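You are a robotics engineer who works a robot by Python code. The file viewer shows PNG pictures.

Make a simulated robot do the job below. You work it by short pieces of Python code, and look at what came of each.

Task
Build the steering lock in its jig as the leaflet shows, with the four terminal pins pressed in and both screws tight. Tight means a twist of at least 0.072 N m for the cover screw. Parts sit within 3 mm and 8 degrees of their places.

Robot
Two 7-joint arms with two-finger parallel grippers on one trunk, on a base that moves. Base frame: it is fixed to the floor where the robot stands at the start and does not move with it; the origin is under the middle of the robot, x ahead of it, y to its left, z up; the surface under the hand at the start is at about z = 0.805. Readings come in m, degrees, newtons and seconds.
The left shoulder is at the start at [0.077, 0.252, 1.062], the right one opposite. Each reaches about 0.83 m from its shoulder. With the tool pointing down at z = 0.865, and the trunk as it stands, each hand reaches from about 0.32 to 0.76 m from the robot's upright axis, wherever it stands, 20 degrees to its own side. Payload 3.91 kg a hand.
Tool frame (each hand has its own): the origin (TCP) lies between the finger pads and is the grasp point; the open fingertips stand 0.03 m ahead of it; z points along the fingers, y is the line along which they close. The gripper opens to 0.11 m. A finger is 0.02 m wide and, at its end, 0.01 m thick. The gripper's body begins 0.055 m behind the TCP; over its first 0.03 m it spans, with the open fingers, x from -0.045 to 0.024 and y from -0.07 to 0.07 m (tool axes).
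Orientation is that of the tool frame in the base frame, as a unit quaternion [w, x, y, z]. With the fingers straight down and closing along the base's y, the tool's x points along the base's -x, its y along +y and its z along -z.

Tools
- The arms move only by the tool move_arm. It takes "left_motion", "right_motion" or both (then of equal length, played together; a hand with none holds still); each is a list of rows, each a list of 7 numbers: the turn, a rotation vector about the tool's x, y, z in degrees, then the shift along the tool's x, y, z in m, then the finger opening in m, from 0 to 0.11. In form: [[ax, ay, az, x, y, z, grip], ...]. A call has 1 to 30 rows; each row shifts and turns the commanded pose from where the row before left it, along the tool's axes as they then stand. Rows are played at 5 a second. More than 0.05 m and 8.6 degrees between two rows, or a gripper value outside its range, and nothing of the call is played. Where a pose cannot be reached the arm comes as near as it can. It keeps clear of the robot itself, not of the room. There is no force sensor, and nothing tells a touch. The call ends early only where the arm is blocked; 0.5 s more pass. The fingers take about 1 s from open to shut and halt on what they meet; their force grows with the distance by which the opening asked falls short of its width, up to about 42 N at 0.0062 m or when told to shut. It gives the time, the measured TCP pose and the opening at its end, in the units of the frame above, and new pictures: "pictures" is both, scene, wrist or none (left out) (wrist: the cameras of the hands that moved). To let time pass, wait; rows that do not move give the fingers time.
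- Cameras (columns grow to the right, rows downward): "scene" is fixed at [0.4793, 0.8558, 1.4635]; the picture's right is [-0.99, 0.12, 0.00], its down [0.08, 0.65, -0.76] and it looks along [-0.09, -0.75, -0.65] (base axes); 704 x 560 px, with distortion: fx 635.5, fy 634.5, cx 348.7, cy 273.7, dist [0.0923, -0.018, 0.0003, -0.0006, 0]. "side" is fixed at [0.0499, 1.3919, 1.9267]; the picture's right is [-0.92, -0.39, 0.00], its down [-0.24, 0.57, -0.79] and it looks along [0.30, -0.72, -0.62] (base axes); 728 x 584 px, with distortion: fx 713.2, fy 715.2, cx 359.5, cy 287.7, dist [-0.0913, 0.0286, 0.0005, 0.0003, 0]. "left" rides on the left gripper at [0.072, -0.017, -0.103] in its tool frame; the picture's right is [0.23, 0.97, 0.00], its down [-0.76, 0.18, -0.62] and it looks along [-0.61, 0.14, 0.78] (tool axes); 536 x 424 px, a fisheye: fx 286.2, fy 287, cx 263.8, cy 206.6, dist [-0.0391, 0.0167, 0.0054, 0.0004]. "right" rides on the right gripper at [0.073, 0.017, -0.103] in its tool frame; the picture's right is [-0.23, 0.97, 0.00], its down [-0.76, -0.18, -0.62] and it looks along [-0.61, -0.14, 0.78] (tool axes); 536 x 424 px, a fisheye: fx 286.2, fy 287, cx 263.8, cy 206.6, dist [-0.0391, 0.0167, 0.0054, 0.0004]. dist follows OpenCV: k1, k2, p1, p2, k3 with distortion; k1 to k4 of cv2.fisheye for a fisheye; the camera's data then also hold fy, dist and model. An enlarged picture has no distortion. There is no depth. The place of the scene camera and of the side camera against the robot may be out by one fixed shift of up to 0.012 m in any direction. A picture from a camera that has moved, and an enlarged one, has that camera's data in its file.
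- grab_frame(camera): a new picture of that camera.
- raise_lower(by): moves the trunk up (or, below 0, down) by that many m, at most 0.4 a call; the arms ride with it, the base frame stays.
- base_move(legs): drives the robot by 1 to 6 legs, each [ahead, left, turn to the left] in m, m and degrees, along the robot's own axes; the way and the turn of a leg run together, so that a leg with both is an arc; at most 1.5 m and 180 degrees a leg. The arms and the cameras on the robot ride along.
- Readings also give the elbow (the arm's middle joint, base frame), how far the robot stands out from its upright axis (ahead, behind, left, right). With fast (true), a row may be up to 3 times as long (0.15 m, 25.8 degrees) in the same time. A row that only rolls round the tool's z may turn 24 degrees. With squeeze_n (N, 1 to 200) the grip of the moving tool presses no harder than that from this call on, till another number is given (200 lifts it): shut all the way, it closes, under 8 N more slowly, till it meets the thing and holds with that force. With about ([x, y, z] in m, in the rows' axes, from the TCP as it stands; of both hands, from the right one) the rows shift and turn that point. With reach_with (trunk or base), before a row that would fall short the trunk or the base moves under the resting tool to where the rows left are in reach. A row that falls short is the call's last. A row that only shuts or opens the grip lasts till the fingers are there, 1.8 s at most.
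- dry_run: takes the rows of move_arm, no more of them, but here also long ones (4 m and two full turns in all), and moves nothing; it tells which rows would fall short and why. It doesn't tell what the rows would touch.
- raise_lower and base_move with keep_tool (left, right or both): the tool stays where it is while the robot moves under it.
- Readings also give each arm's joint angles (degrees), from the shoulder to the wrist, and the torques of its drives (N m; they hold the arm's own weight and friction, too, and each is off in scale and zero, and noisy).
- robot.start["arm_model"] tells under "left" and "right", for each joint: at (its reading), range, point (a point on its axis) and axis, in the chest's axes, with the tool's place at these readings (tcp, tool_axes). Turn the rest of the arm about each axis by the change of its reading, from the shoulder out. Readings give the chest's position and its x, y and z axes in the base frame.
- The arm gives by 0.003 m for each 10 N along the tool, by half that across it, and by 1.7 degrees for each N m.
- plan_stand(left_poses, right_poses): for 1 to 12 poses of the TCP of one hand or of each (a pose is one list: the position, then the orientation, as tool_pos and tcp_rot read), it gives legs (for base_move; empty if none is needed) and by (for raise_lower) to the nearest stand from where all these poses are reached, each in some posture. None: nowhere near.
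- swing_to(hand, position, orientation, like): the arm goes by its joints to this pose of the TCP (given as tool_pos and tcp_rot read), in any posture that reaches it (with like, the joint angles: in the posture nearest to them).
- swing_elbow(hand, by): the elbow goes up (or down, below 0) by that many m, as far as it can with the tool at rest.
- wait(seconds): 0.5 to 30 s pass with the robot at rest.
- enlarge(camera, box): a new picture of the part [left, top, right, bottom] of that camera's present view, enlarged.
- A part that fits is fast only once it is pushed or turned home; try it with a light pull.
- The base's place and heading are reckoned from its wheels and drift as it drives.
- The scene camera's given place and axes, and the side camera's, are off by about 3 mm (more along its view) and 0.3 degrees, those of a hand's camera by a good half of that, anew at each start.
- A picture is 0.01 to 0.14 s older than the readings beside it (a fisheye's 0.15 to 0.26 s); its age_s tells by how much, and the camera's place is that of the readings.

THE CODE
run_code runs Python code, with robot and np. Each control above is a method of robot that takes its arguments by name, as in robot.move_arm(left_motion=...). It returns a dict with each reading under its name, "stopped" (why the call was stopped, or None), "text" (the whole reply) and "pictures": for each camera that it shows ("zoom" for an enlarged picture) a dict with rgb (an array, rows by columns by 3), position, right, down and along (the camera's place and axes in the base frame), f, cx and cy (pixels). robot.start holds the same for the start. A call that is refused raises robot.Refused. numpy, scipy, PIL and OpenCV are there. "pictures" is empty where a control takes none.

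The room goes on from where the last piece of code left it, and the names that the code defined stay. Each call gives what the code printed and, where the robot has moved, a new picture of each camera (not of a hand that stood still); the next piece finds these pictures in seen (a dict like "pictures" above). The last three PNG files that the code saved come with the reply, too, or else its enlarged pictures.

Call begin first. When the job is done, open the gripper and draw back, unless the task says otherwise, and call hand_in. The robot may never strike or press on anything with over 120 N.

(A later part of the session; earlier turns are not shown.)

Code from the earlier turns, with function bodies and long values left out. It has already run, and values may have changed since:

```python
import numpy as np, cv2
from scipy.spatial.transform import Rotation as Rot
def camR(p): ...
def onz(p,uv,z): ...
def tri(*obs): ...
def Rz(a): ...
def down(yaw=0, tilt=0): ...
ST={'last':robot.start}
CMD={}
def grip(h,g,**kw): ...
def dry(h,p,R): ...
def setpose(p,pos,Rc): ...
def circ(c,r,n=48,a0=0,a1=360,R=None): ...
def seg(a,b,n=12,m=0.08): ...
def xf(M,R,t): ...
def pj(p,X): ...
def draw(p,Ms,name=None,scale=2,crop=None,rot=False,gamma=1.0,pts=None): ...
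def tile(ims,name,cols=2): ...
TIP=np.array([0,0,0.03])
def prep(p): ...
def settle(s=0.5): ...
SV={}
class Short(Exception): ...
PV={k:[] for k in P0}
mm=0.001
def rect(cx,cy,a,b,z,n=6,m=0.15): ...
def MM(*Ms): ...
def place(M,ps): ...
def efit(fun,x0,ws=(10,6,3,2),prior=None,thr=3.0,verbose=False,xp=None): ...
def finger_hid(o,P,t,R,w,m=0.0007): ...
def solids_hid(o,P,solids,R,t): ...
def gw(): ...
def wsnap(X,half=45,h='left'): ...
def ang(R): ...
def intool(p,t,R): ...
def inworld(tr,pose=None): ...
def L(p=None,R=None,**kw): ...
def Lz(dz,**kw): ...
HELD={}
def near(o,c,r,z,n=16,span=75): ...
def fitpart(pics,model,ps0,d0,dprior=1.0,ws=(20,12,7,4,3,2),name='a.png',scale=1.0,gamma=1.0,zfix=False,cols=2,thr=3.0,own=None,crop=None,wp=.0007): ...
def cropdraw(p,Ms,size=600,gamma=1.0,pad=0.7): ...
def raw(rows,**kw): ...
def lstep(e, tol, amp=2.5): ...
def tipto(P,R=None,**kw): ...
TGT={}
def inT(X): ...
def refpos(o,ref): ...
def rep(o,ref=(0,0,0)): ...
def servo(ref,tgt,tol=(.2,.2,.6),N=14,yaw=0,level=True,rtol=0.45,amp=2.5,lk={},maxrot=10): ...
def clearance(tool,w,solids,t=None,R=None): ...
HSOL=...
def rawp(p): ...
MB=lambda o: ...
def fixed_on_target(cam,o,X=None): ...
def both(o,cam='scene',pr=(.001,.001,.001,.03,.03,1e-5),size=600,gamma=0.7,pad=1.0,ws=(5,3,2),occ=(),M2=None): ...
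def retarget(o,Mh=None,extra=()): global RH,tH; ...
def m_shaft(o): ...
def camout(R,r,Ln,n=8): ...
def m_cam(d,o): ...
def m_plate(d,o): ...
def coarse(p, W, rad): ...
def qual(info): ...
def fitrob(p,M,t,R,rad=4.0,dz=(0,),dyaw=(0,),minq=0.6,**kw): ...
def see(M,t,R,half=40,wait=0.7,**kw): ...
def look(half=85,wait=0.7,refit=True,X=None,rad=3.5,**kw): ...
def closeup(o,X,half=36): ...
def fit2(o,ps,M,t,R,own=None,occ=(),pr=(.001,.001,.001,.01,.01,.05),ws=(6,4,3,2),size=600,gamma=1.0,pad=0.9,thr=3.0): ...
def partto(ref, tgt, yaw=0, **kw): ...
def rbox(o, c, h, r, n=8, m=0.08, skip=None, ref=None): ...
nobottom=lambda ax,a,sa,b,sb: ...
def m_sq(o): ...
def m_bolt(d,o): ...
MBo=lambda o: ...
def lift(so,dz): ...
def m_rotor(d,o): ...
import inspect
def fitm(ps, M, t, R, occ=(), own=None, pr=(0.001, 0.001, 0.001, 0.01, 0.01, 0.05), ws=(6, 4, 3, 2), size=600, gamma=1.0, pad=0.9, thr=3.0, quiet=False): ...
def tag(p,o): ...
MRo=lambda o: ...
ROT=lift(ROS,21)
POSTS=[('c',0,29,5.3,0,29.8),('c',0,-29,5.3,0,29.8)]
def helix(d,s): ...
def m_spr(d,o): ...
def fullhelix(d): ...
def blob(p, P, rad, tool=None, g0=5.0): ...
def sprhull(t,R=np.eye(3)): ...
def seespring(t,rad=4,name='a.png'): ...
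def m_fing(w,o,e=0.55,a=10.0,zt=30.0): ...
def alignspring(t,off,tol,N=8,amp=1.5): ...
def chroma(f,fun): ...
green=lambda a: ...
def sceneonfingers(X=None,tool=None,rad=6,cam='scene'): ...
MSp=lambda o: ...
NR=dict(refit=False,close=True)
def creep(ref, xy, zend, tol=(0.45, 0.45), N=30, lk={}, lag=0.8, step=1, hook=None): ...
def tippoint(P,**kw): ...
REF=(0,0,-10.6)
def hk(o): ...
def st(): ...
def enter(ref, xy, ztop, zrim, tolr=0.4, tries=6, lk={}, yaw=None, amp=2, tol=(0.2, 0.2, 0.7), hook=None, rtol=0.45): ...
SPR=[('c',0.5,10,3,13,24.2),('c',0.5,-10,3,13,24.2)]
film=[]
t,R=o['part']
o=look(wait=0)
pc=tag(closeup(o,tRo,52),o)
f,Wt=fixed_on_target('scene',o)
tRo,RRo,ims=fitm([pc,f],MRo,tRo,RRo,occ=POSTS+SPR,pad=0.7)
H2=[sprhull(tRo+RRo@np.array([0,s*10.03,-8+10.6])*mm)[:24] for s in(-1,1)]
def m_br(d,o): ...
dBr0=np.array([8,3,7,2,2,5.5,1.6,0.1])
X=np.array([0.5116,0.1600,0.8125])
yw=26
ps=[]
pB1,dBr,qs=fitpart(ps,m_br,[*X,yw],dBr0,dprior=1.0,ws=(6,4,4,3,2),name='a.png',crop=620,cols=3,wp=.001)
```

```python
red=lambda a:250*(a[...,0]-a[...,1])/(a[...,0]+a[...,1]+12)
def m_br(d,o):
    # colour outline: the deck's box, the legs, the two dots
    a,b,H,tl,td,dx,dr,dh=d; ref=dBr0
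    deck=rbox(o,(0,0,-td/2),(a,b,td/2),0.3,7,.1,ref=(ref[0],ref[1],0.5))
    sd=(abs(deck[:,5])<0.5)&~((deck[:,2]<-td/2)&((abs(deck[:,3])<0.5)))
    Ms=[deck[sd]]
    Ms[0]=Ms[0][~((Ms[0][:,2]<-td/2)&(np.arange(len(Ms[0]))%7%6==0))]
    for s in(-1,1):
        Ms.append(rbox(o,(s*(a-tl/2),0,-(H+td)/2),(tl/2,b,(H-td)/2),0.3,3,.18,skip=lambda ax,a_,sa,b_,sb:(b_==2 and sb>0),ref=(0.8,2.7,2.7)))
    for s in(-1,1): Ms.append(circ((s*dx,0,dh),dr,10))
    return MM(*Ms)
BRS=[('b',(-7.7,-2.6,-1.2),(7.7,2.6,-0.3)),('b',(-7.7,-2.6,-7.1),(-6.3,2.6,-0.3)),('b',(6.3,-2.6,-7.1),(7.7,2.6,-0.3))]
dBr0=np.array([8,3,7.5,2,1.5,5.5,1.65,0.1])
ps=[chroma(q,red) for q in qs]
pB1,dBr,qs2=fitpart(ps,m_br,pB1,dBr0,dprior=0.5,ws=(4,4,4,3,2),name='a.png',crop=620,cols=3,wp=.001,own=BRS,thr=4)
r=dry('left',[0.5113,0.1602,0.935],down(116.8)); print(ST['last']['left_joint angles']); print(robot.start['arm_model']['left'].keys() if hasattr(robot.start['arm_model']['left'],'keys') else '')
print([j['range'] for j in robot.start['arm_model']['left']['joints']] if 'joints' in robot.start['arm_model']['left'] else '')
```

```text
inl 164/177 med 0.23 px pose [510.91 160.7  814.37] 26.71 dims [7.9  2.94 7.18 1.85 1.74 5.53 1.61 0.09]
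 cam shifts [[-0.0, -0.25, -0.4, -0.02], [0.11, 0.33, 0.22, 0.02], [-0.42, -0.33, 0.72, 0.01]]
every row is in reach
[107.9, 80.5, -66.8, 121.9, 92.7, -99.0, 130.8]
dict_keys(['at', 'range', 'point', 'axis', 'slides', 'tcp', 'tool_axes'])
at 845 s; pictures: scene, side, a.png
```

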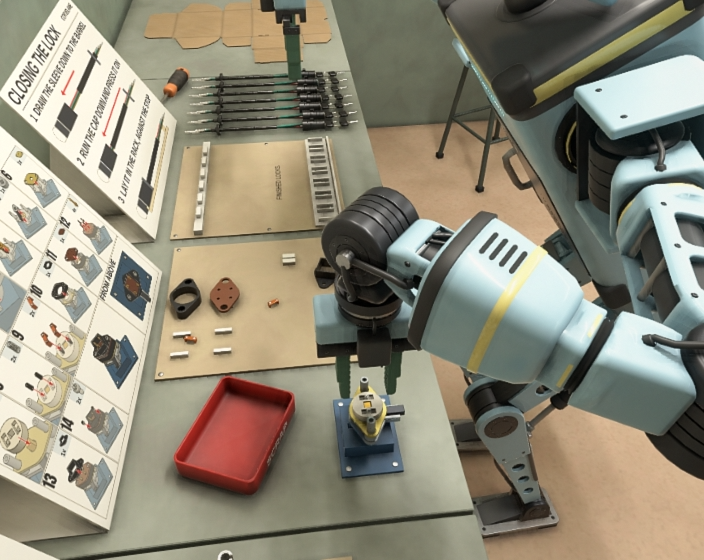

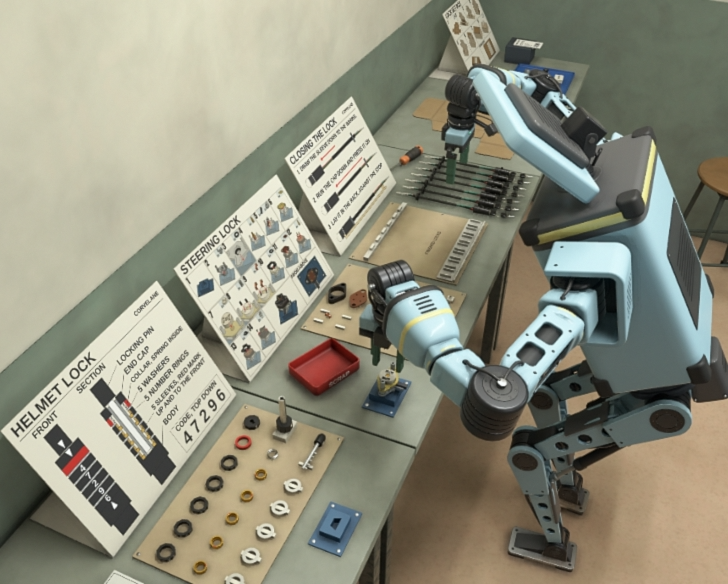

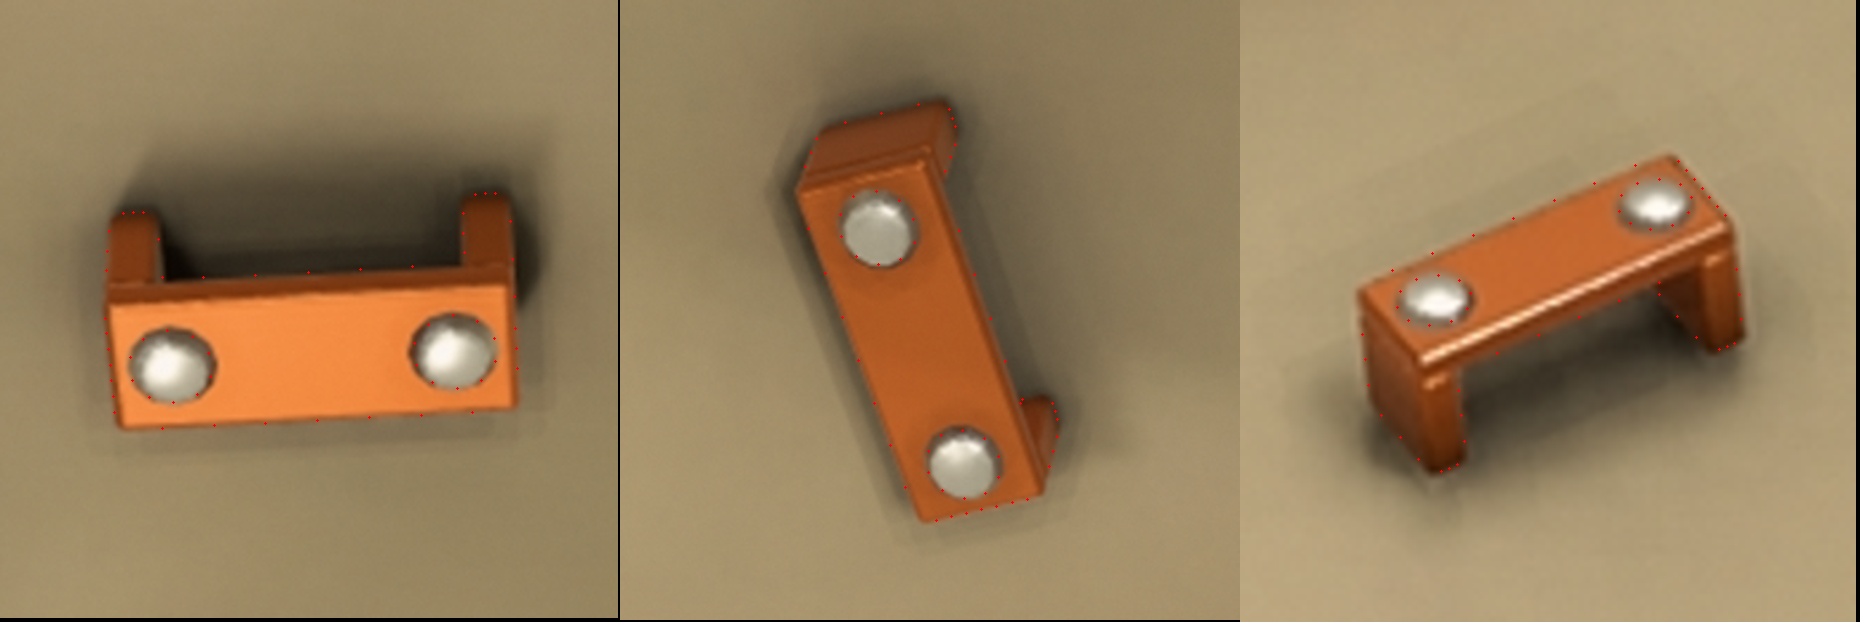

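```python
lib16='''
def see2(M,t,R,half=36,fun=None,own=None,rad=3.0,pr=(.002,.002,.002,1e-5,1e-5,.1),wait=0.7,name='a.png',thr=3.0,cz=0,size=600,pad=0.9,gamma=1.0,minq=0.6,ws=(4,3,2),occ=(),cam='scene'):
    if wait: settle(wait)
    t=np.array(t,float); p=wsnap(t+[0,0,cz*mm],half); p['tool']=p['cmd']['left']; f=sceneonfingers(cam=cam); ps=[p,f]
    if fun: ps=[chroma(q,fun) for q in ps]
    def vis(q,t):
        Mv=M(R.T@(q['position']-t)*1000) if callable(M) else M; P=xf(Mv,R,t)[:,:3]; c=q['position']
        hid=solids_hid(c,P,own or [],R,t)|finger_hid(c,P,*q['tool'],q['w'],0.0003)
        for so,to,Ro in occ: hid|=solids_hid(c,P,so,Ro,to)
        return Mv[~hid]
    if rad:
        obs=[]
        for q in ps:
            d,s=coarse(q,xf(vis(q,t),R,t),rad*mm*q['f']/((t-q['position'])@q['along'])); obs.append((q,pj(q,t[None])[0]+d))
        t,res=tri(*obs)
    Ms=[vis(q,t) for q in ps]; g=lambda x:(t+x[:3],Rot.from_rotvec(x[3:]).as_matrix()@R)
    x,info=efit(lambda x:[(q,xf(m,g(x)[1],g(x)[0])) for q,m in zip(ps,Ms)],np.zeros(6),ws=ws,prior=pr,thr=thr)
    t2,R2=g(x); c,Rc=CMD['left']
    print('part',t2,'ypr',ang(R2),'tip-part',((c+Rc@TIP-t2)*1000).round(2),info,[len(m) for m in Ms],'fingers',f['finfo'][4:10])
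    if name: tile([cropdraw(ps[0],[xf(Ms[0],R2,t2)],size,gamma,pad),cropdraw(ps[1],[xf(Ms[1],R2,t2),f['Wf']],size,gamma*0.8,pad*0.9)],name)
    if qual(info)<minq: raise Short('poor fit '+info)
    return t2,R2,ps
def align2(M,t,R,off,tol=(.4,.4,.5),N=8,amp=1.5,**kw):
    # off: fingertip centre from the part's origin, in the part's axes (mm)
    for i in range(N):
        t,R,ps=see2(M,t,R,**kw); c,Rc=CMD['left']; e=(c+Rc@TIP-t)*1000-R@np.array(off,float)
        ep=R.T@e
        if (abs(ep)<=np.array(tol)).all() or i==N-1: break
        e=R@(ep*(abs(ep)>np.array(tol)*0.6)); lstep(e,0.25,amp)
    return t,R,ps
'''
exec(lib16); open('lib16.py','w').write(lib16)
dBr=np.array([8,2.97,7.3,1.9,1.65,5.57,1.63,0.1]); MBr=lambda o:m_br(dBr,o)
KBR=dict(fun=red,own=BRS,cz=-3,thr=4.0)
L([0.407,0.400,0.935],down(89.5),quiet=True,g=0.022)
X=np.array([0.5120,0.1620,0.8135])
L([X[0],X[1],0.935],down(116.7)); tipto(X+[0,0,0.02],step=0.02); grip('left',0.022); print(ST['last']['left_joint angles'])
tB1,RB1,ps=see2(MBr,X,Rz(26.7),rad=5,**KBR)
```

```text
left t 848.1 pos [0.511  0.1598 0.9324] yaw/tilt/roll [116.5    0.29   0.18] grip 0.0222 meas-cmd mm [-1.  -2.2 -2.6] rot [ 0.18  0.29 -0.2 ]
left t 849.4 pos [0.5091 0.1625 0.8604] yaw/tilt/roll [116.4    0.13   0.22] grip 0.0222 meas-cmd mm [-2.9  0.5 -3.1] rot [ 0.02  0.26 -0.3 ]
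left t 849.6 pos [0.5094 0.1628 0.8603] yaw/tilt/roll [116.4    0.13   0.22] grip 0.0222 meas-cmd mm [-2.6  0.8 -3.2] rot [ 0.02  0.26 -0.3 ]
[158.0, 21.0, -141.7, 103.6, 121.8, -51.9, 171.9]
part [0.5148 0.1602 0.8146] ypr [27.16 -0.    0.  ] tip-part [-2.85  1.78 18.88] inl 101/118 med 0.30 px [58, 60] fingers 16/19
at 850 s; pictures: scene, left, side, a.png
```

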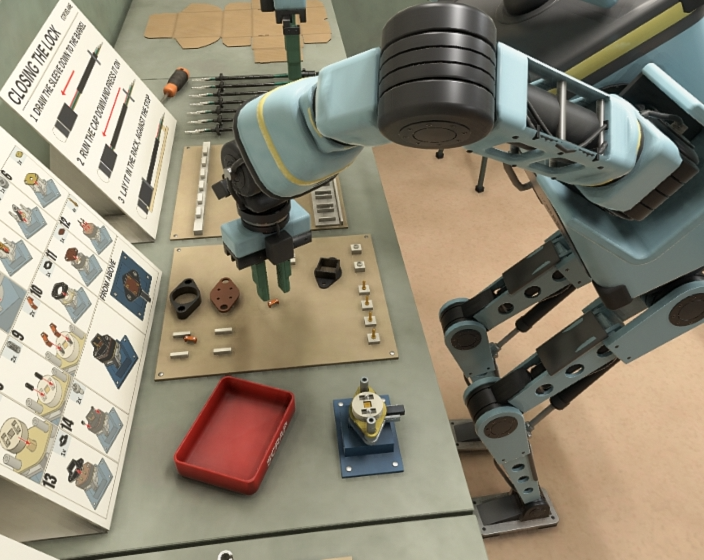

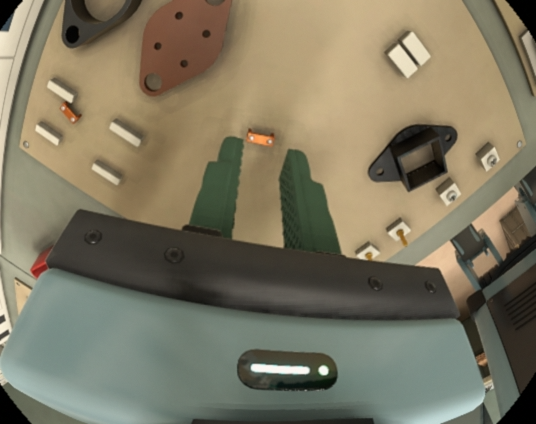

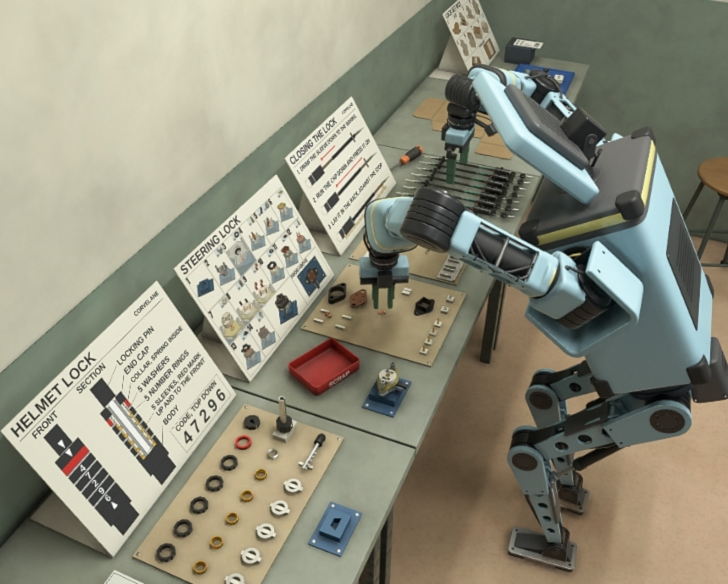

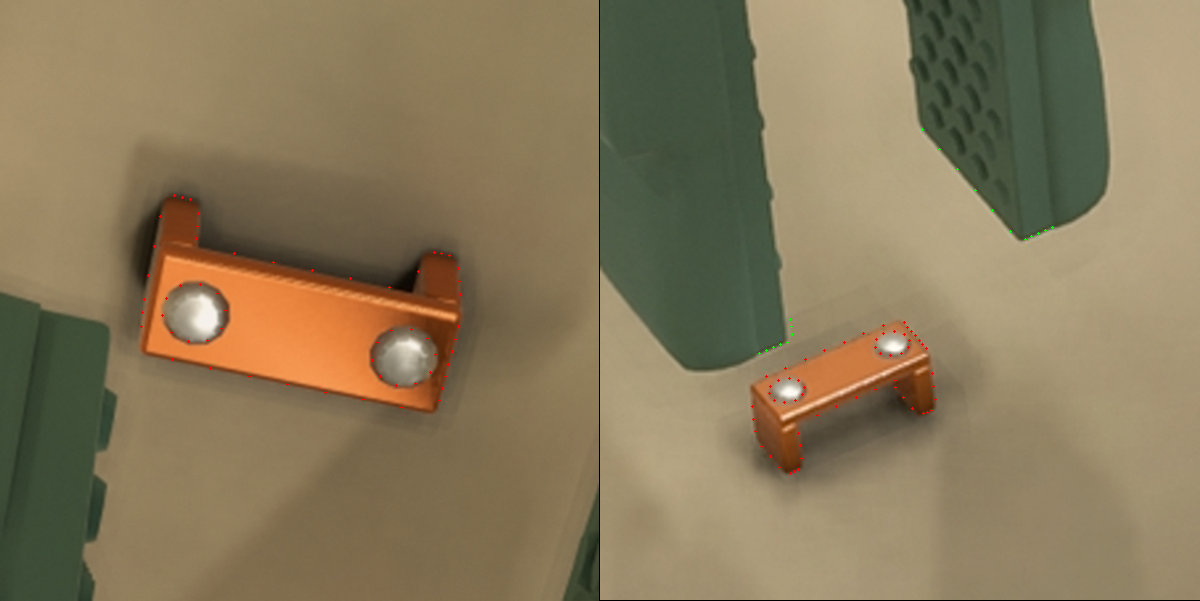

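```python
tipto(tB1+[0,0,0.004],step=0.006,quiet=True)
tB1,RB1,ps=align2(MBr,tB1,RB1,[0,0,3.7],tol=(.7,.8,.6),**KBR)
raw([(0,0,-2)]*3+[(0,0,-1)])
tB1,RB1,ps=align2(MBr,tB1,RB1,[0,0,-3.3],tol=(.45,.8,.45),amp=1.0,**KBR); print(ST['last']['left_joint angles'])
```

```text
part [0.5138 0.16   0.8146] ypr [27.28 -0.    0.  ] tip-part [1.1  0.24 4.01] inl 90/114 med 0.47 px [59, 55] fingers 16/19 
part [0.5137 0.1602 0.8146] ypr [27.04 -0.    0.  ] tip-part [ 0.09 -0.18  4.07] inl 90/110 med 0.50 px [59, 51] fingers 16/19 
part [0.5132 0.1605 0.8136] ypr [27.14 -0.    0.  ] tip-part [ 0.63 -0.5  -2.  ] inl 89/109 med 0.45 px [59, 50] fingers 16/19 
part [0.5131 0.1606 0.8138] ypr [27.06 -0.    0.  ] tip-part [ 0.35 -0.3  -3.46] inl 93/109 med 0.38 px [59, 50] fingers 16/19 
[155.5, 19.4, -143.1, 102.4, 121.0, -49.1, 172.2]
at 856 s; pictures: scene, left, side, a.png
```

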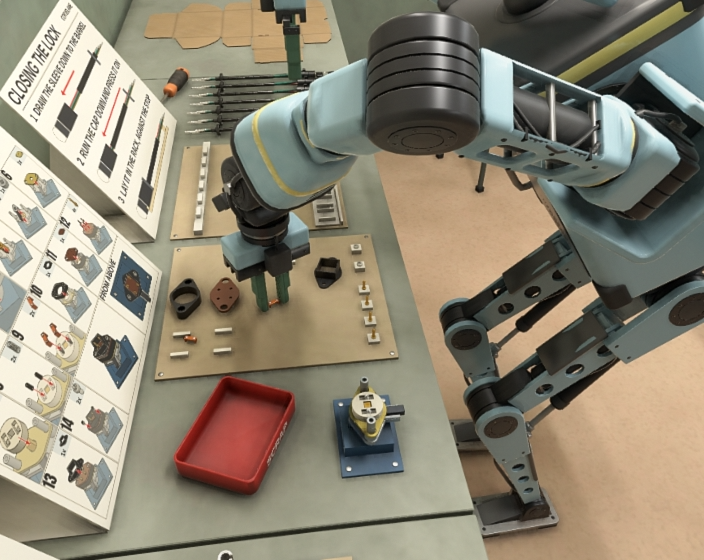

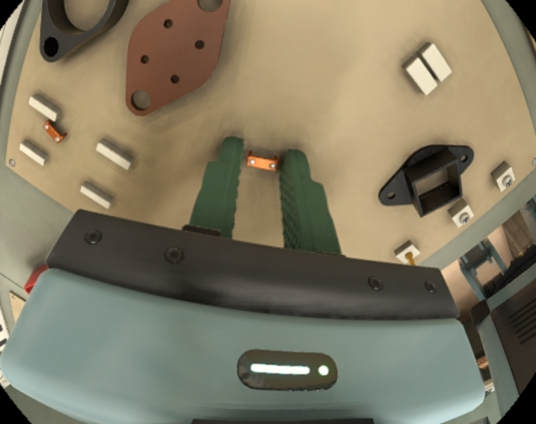

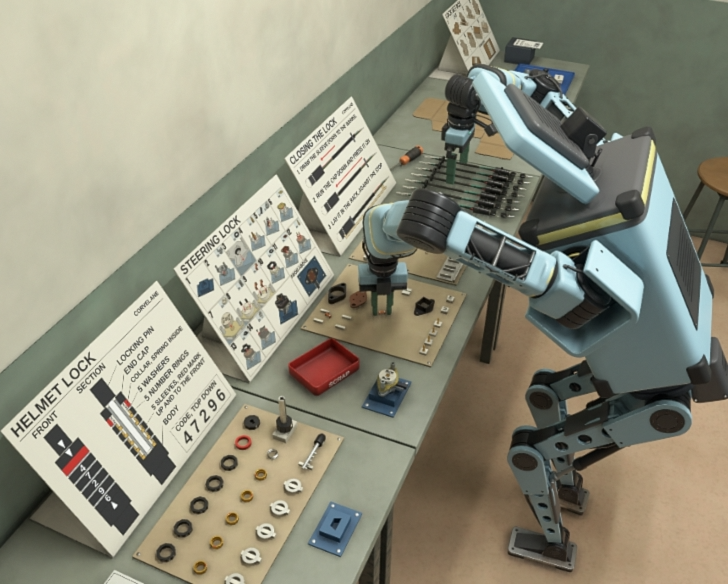

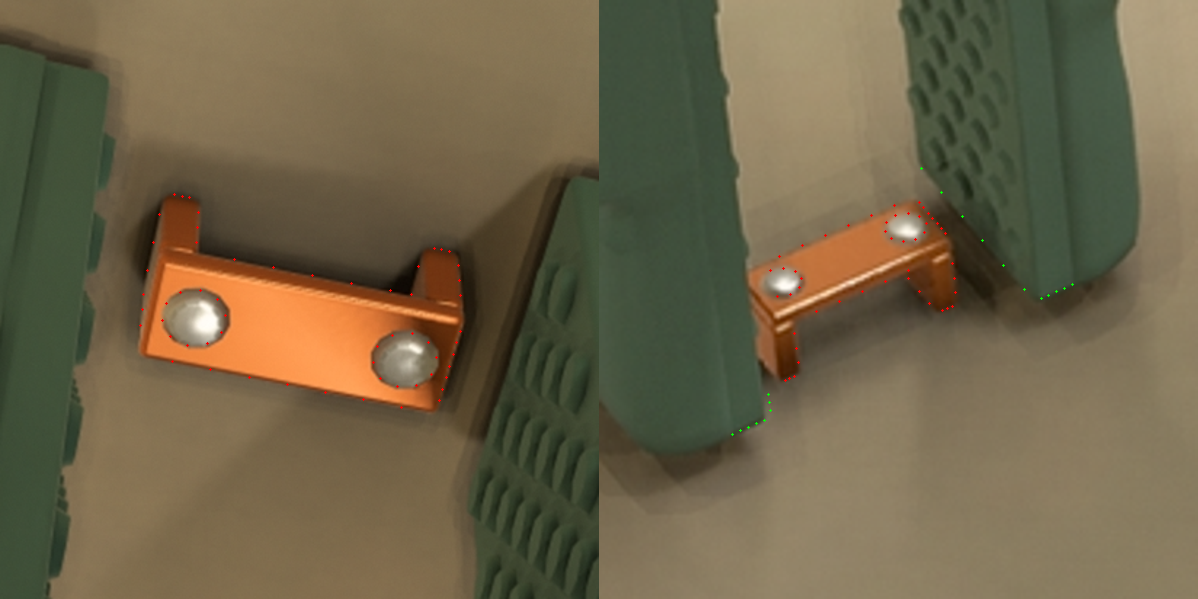

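```python
src=open('lib12.py').read().replace("        if refit:\n            t,R,W1,i1=fitpose(ph,","        if HELD.get('fun'): ph=chroma(ph,HELD['fun'])\n        if refit:\n            t,R,W1,i1=fitpose(ph,")
exec(src); open('lib12.py','w').write(src)
src=inspect.getsource(both).replace("ps=[o['pht'],f];","ps=[o['pht'],chroma(f,HELD['fun']) if HELD.get('fun') else f];")
exec(src); open('lib17.py','w').write(src)
PH=(.001,.001,.001,.05,.05,.05)
grip('left',0.0,squeeze_n=8)
t,R,ps=see2(MBr,tB1,RB1,pr=PH,rad=1.5,**{**KBR,'name':'b.png'}); tr=intool(ps[0],t,R); print(tr[0]*1000,gw())
raw([(0,0,3)]*3); Lz(0.02,quiet=True)
t,R=inworld(tr); t,R,ps=see2(MBr,t,R,pr=PH,rad=1.5,**KBR); tr=intool(ps[0],t,R); print(tr[0]*1000,gw())
HELD.clear(); HELD.update(M=MBr,tr=tr,solid=[('b',(-8.3,-3.3,-7.6),(8.3,3.3,0.8))],own=BRS,half=36,c=(0,0,-3),fun=red,thr=4.0,ws=(4,3,2),pr=(.0003,.0003,.0001,.02,.02,.02))
```

```text
left t 857.2 pos [0.5135 0.1608 0.8372] yaw/tilt/roll [116.91  -0.04  -0.16] grip 0.0155 meas-cmd mm [ 0.   0.5 -3.1] rot [ 0.04 -0.16  0.21]
part [0.5133 0.1606 0.8139] ypr [26.44 -1.28  0.85] tip-part [ 0.15 -0.32 -3.57] inl 45/58 med 0.38 px [32, 26] fingers 14/19 
[-0.3552 -0.0143 26.4288] 0.0155
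part [0.5134 0.1606 0.8432] ypr [25.96 -0.05 -0.07] tip-part [ 0.09 -0.26 -3.86] inl 42/60 med 0.38 px [35, 25] fingers 15/19 
[-0.2762 -0.0381 26.1389] 0.0155
at 860 s; pictures: scene, left, side, b.png, a.png
```

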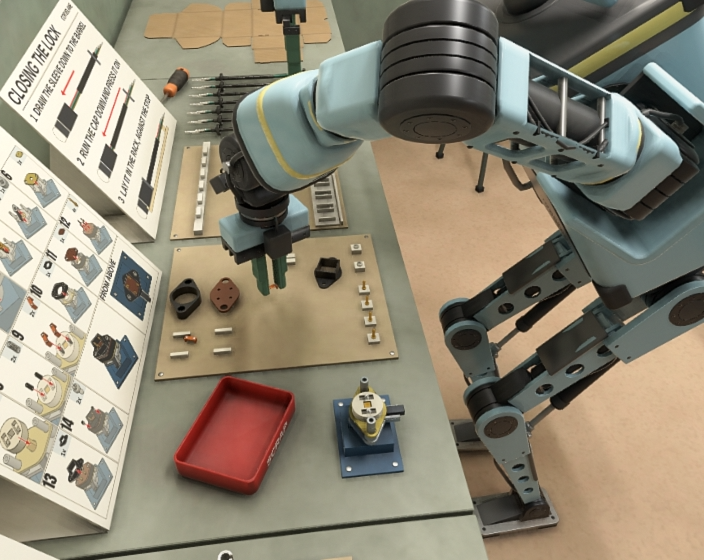

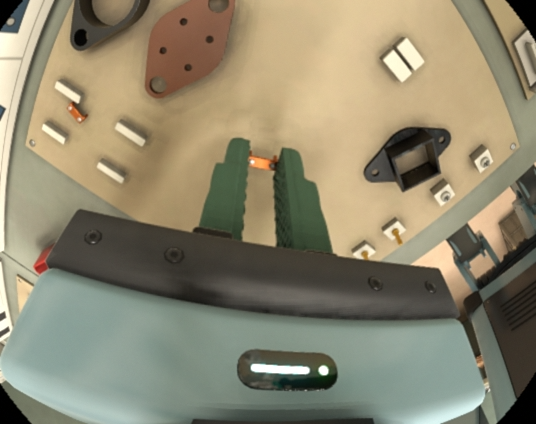

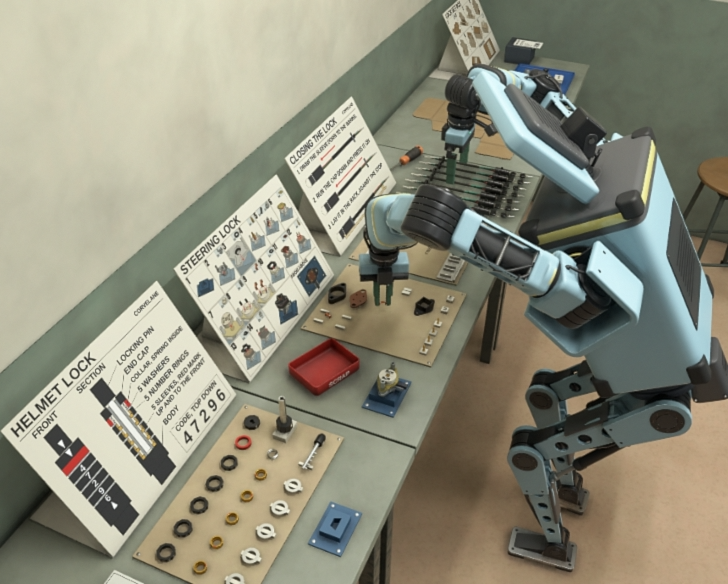

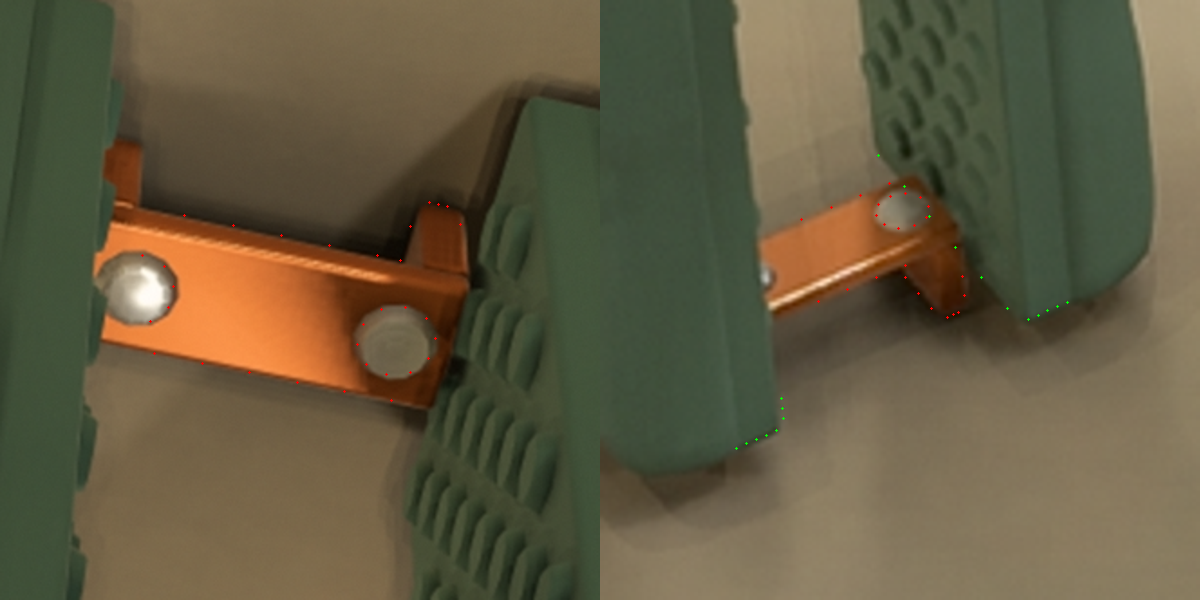

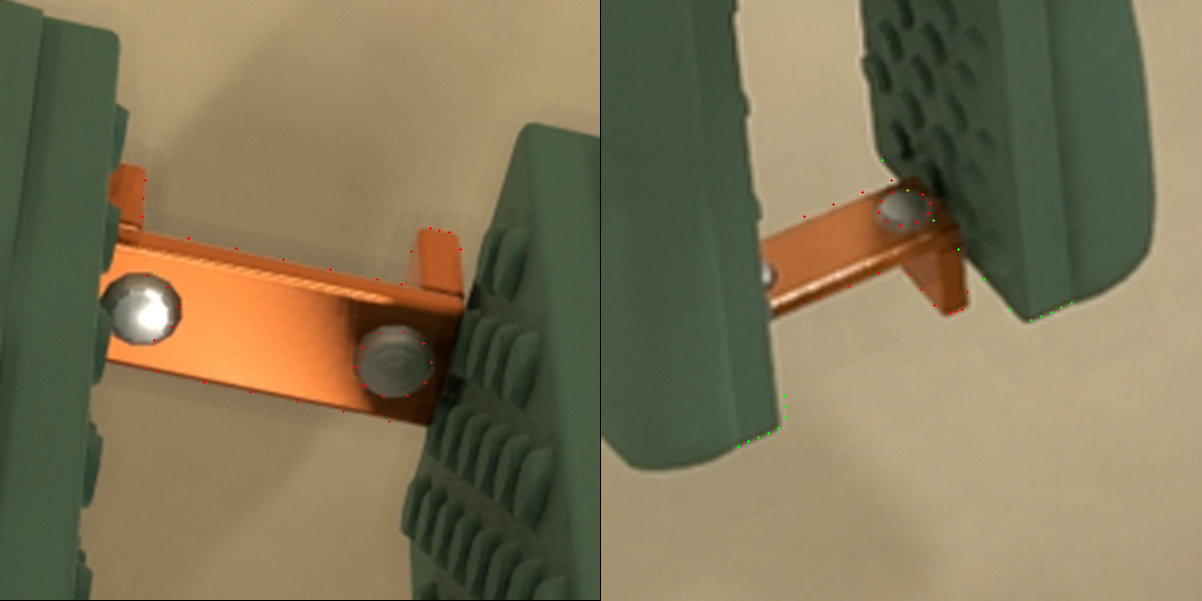

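```python
RNOM=down(90).T@np.eye(3)
print(ang(HELD['tr'][1]@RNOM.T))
HELD['tr']=(np.array([-0.3,0,26.3])*mm,RNOM)
L([CMD['left'][0][0],CMD['left'][0][1],0.935],quiet=True)
L([0.50,0.20,0.935],down(90),quiet=True); print(ST['last']['left_joint angles'])
L([0.407,0.409,0.935],down(89.7)); print(ST['last']['left_joint angles'])
REF=(0,0,-7.3)
o=look(**NR); rep(o,REF)
POCK=inT(tRo+RRo@np.array([0,10.03,-2])*mm)[:2]; RYAW=ang(TGT['R'].T@RRo)[0]; print(POCK,RYAW)
partto(REF,[*POCK,42],RYAW,step=0.015,quiet=True); o=look(**NR); rep(o,REF)
partto(REF,[*POCK,29],RYAW,step=0.006,quiet=True); o=look(**NR); rep(o,REF); print(clearance(o['tool'],gw(),HSOL+ROT))
t2,R2,ims=both(o,pr=(.001,.001,.001,.03,.003,.003),gamma=0.8,pad=1.0)
tile(ims,'a.png')
```

```text
[0.74 0.07 0.05]
[153.0, 39.2, -119.7, 106.8, 110.5, -75.2, 148.8]
left t 864.1 pos [0.4057 0.4073 0.9313] yaw/tilt/roll [89.68 -0.24 -0.08] grip 0.0155 meas-cmd mm [-1.3 -1.7 -3.7] rot [-0.24 -0.08 -0.02]
[152.2, 81.4, -111.8, 121.0, 97.9, -94.4, 128.7]
ref [-1.2   7.69 59.42] ypr [ 0.11  0.03 -0.36] | in tool [-0.3  0.  26.3] | tip [-1.2   7.41 63.02] ('', 'inl 143/151 med 0.23 px')
[-0.0253 10.3255] 0.32
ref [ 0.4  12.44 42.79] ypr [ 0.14 -0.01  0.18] | in tool [-0.3  0.  26.3] | tip [ 0.4  12.13 46.39] ('', 'inl 153/164 med 0.27 px')
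ref [ 0.97 10.6  29.23] ypr [0.15 0.01 0.21] | in tool [-0.3  0.  26.3] | tip [ 0.97 10.29 32.83] ('', 'inl 157/167 med 0.26 px')
[6.7, 25.2, 25.2, 33.8, 29.8, 30.3, 32.8, 12.1]
scene trim [0.06 0.16 0.01] inl 114/158 med 0.47 px
two views: shift [-0.1  -0.24  0.42] turn [ 0.63 -0.11  0.13] inl 37/59 med 0.72 px [28, 31]
at 868 s; pictures: scene, left, side, a.png
```

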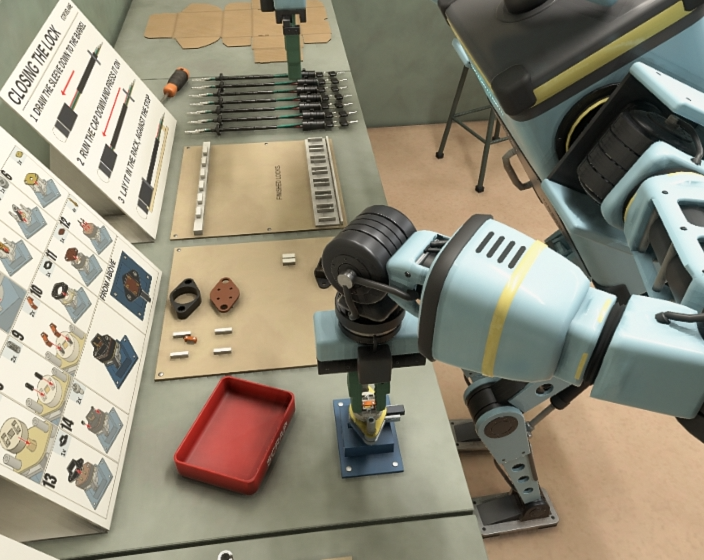

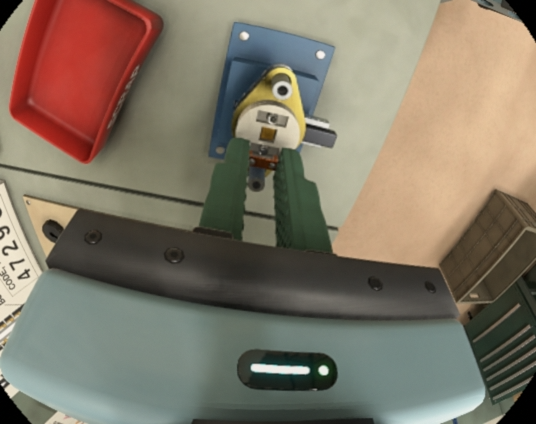

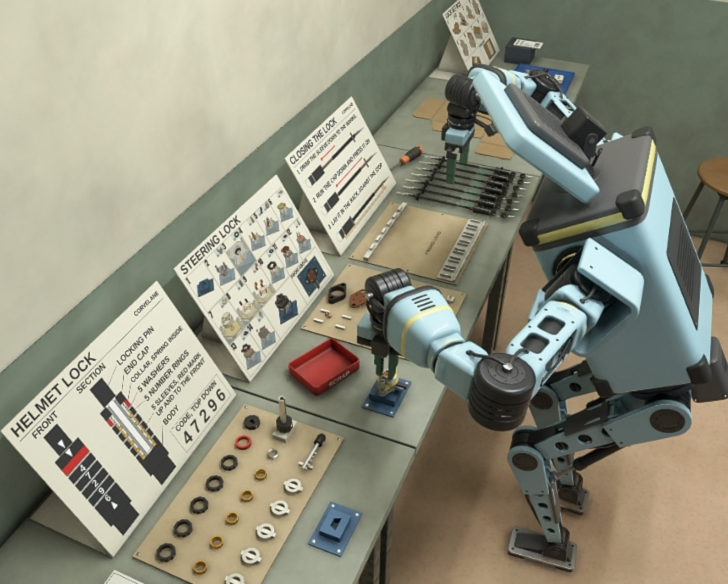

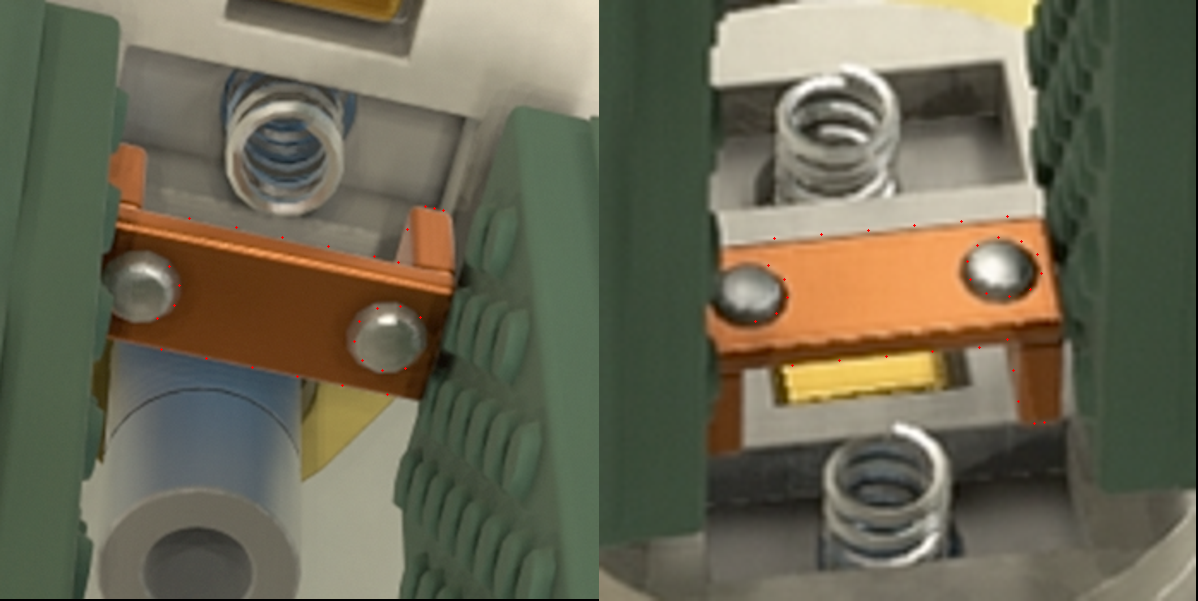

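```python
def overlay(o,name='a.png',size=800,pad=0.9,extra=None,gamma=0.8):
    t,R=o['part']; f,Wt=fixed_on_target('scene',o); ims=[]
    for q in(o['pht'],f):
        M=HELD['M']; M=M(R.T@(q['position']-t)*1000) if callable(M) else M; W=xf(M,R,t)
        W=W[~solids_hid(q['position'],W[:,:3],HELD.get('own') or [],R,t)]
        uv=pj(q,W[:,:3]); c=(uv.min(0)+uv.max(0))/2; h=(uv.max(0)-uv.min(0)).max()*pad+8
        ims.append(draw(q,[W]+(extra(q) if extra else []),scale=size/(2*h),gamma=gamma,crop=(c[0]-h,c[1]-h,c[0]+h,c[1]+h)))
    tile(ims,name); return f
exR=lambda q:[xf(MRo(RRo.T@(q['position']-tRo)*1000),RRo,tRo)]
f=overlay(o,extra=exR); print(ST['last']['left_elbow'], robot.start['arm_model']['left']['range'])
```

```text
scene trim [ 0.05  0.13 -0.03] inl 113/158 med 0.47 px
[0.1511, 0.5742, 1.0868] [[-66.0, 170.0], [-23.0, 147.0], [-147.0, 147.0], [2.0, 144.0], [-164.0, 164.0], [-115.0, 115.0], [-172.0, 172.0]]
at 868 s; pictures: a.png
```

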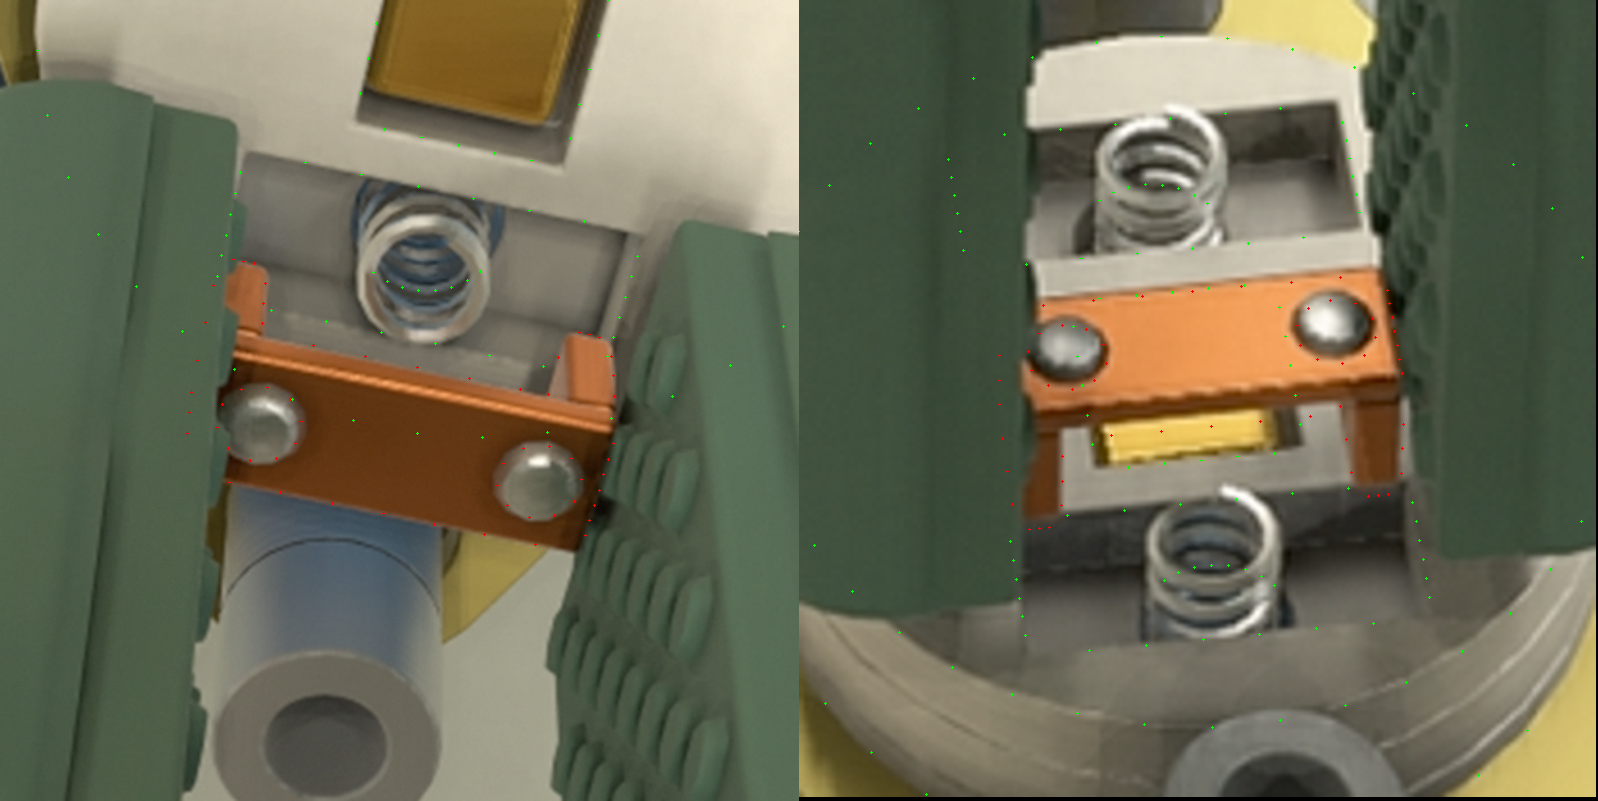

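```python
HELD['tr']=(np.array([-0.2,0,26.15])*mm,RNOM)
POCK=POCK+[0.07,0]
film=[]
def hk(o):
    t,R=o['part']; film.append(cropdraw(o['pht'],[xf(MBr(R.T@(o['pht']['position']-t)*1000),R,t)],480,pad=0.8,gamma=0.8)); return False
raw([(0,0,-3),(0,0,-3)])
o,ok=servo(REF,np.r_[POCK,22.6],tol=(.2,.22,.7),yaw=RYAW,lk=NR,amp=1.5,N=20); print(ok); hk(o)
if ok:
    for k in range(2):
        raw([(0,0,-1)]); o=look(**NR); rep(o,REF); hk(o)
f=overlay(o,extra=exR); tile(film,'b.png',3)
```

```text
0 err [0.98 0.22 1.16] rot [ 0.22  0.01 -0.17] ('', 'inl 145/163 med 0.26 px')
1 err [-0.52  0.06 -0.26] rot [ 0.21 -0.02 -0.18] ('', 'inl 137/156 med 0.26 px')
2 err [ 0.17  0.06 -0.22] rot [ 0.22 -0.   -0.18] ('', 'inl 147/158 med 0.27 px')
True
ref [ 0.18 10.41 21.26] ypr [0.16 0.   0.22] | in tool [-0.2   0.   26.15] | tip [ 0.18 10.2  24.71] ('', 'inl 143/159 med 0.25 px')
ref [ 0.13 10.38 20.42] ypr [0.16 0.01 0.26] | in tool [-0.2   0.   26.15] | tip [ 0.13 10.17 23.87] ('', 'inl 135/155 med 0.26 px')
scene trim [0.1  0.25 0.15] inl 111/156 med 0.53 px
at 874 s; pictures: scene, left, side, a.png, b.png
```

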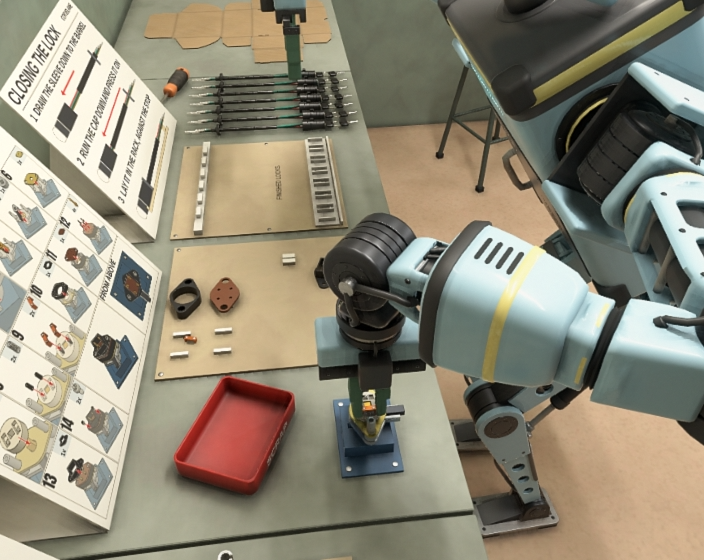

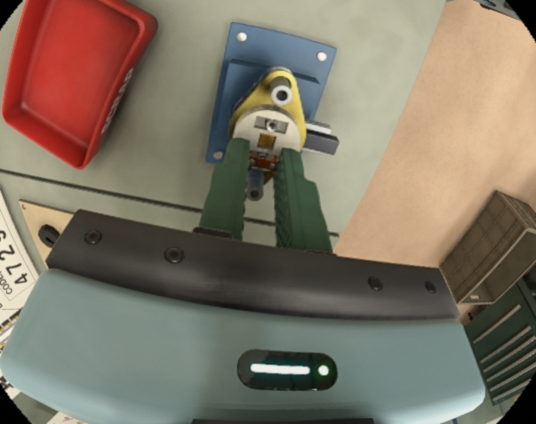

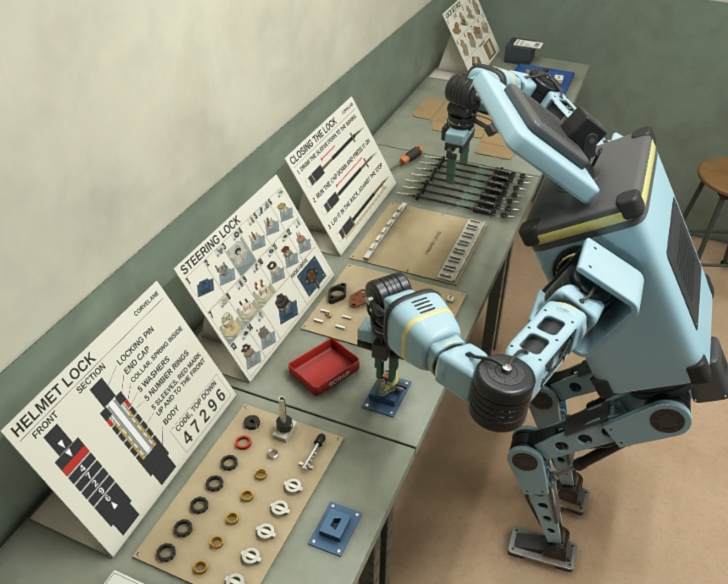

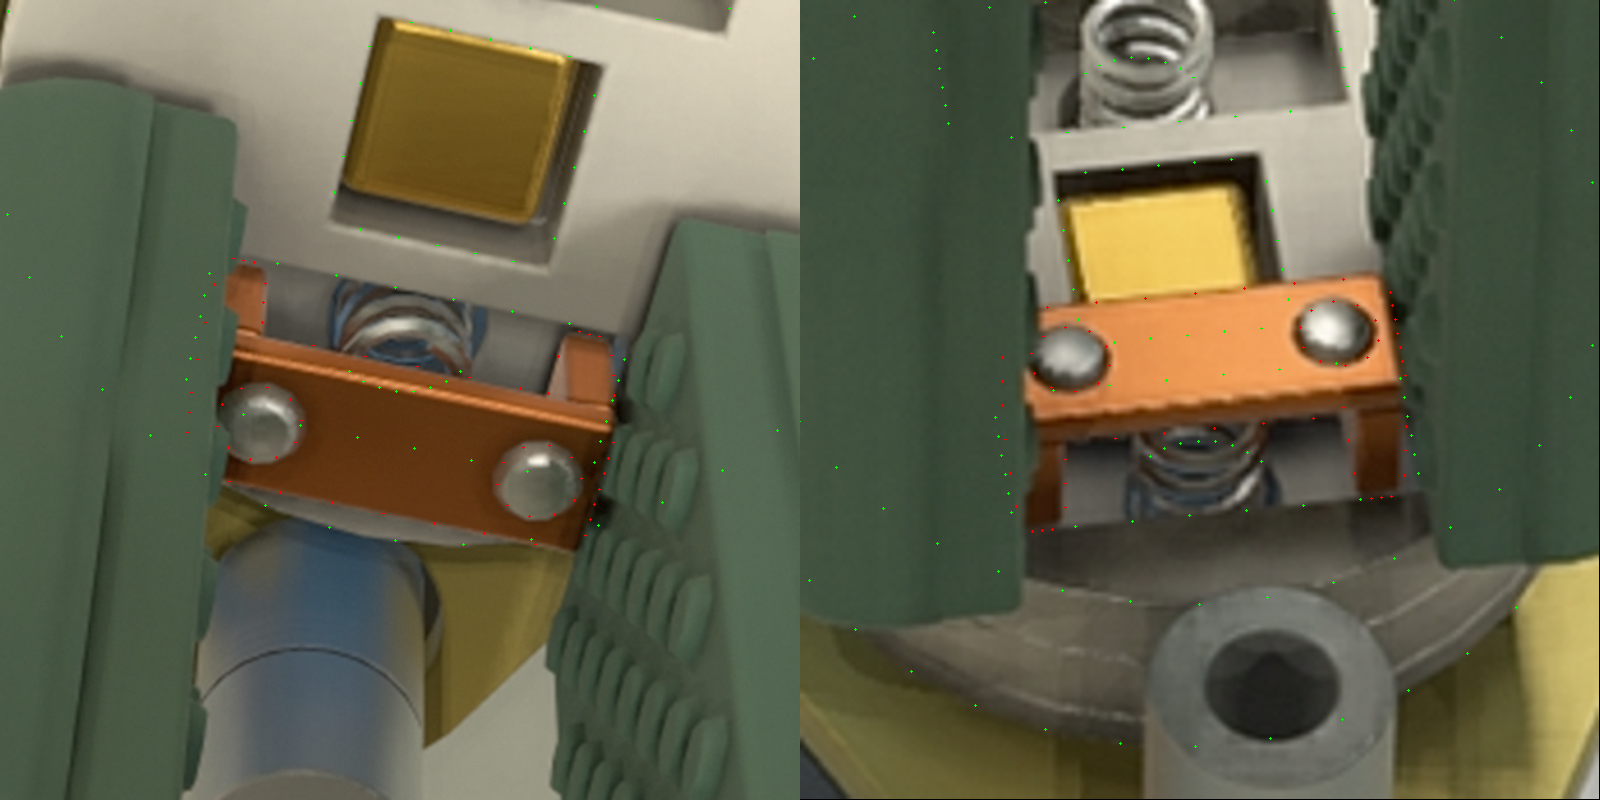

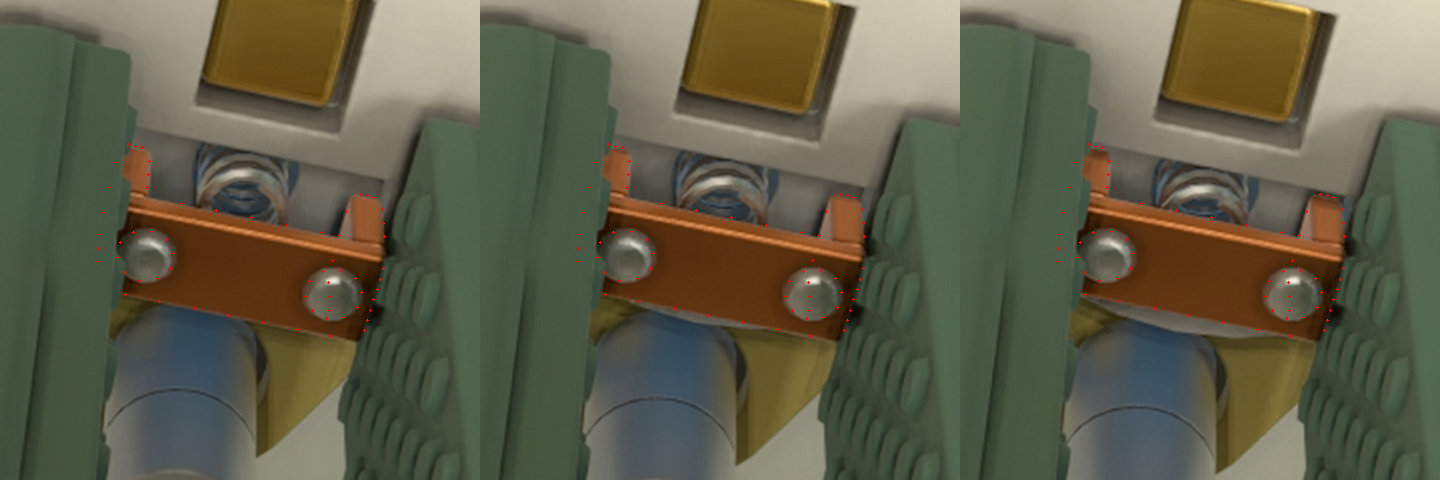

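```python
for k in range(2):
    raw([(0,0,-1)]); o=look(**NR); rep(o,REF)
f=overlay(o,extra=exR)
```

```text
ref [ 0.12 10.37 19.41] ypr [0.16 0.01 0.24] | in tool [-0.2   0.   26.15] | tip [ 0.12 10.15 22.86] ('', 'inl 137/156 med 0.24 px')
ref [ 0.17 10.4  19.28] ypr [ 0.16 -0.01  0.24] | in tool [-0.2   0.   26.15] | tip [ 0.17 10.19 22.73] ('', 'inl 132/156 med 0.28 px')
scene trim [0.1  0.23 0.13] inl 111/156 med 0.54 px
at 877 s; pictures: scene, side, a.png
```

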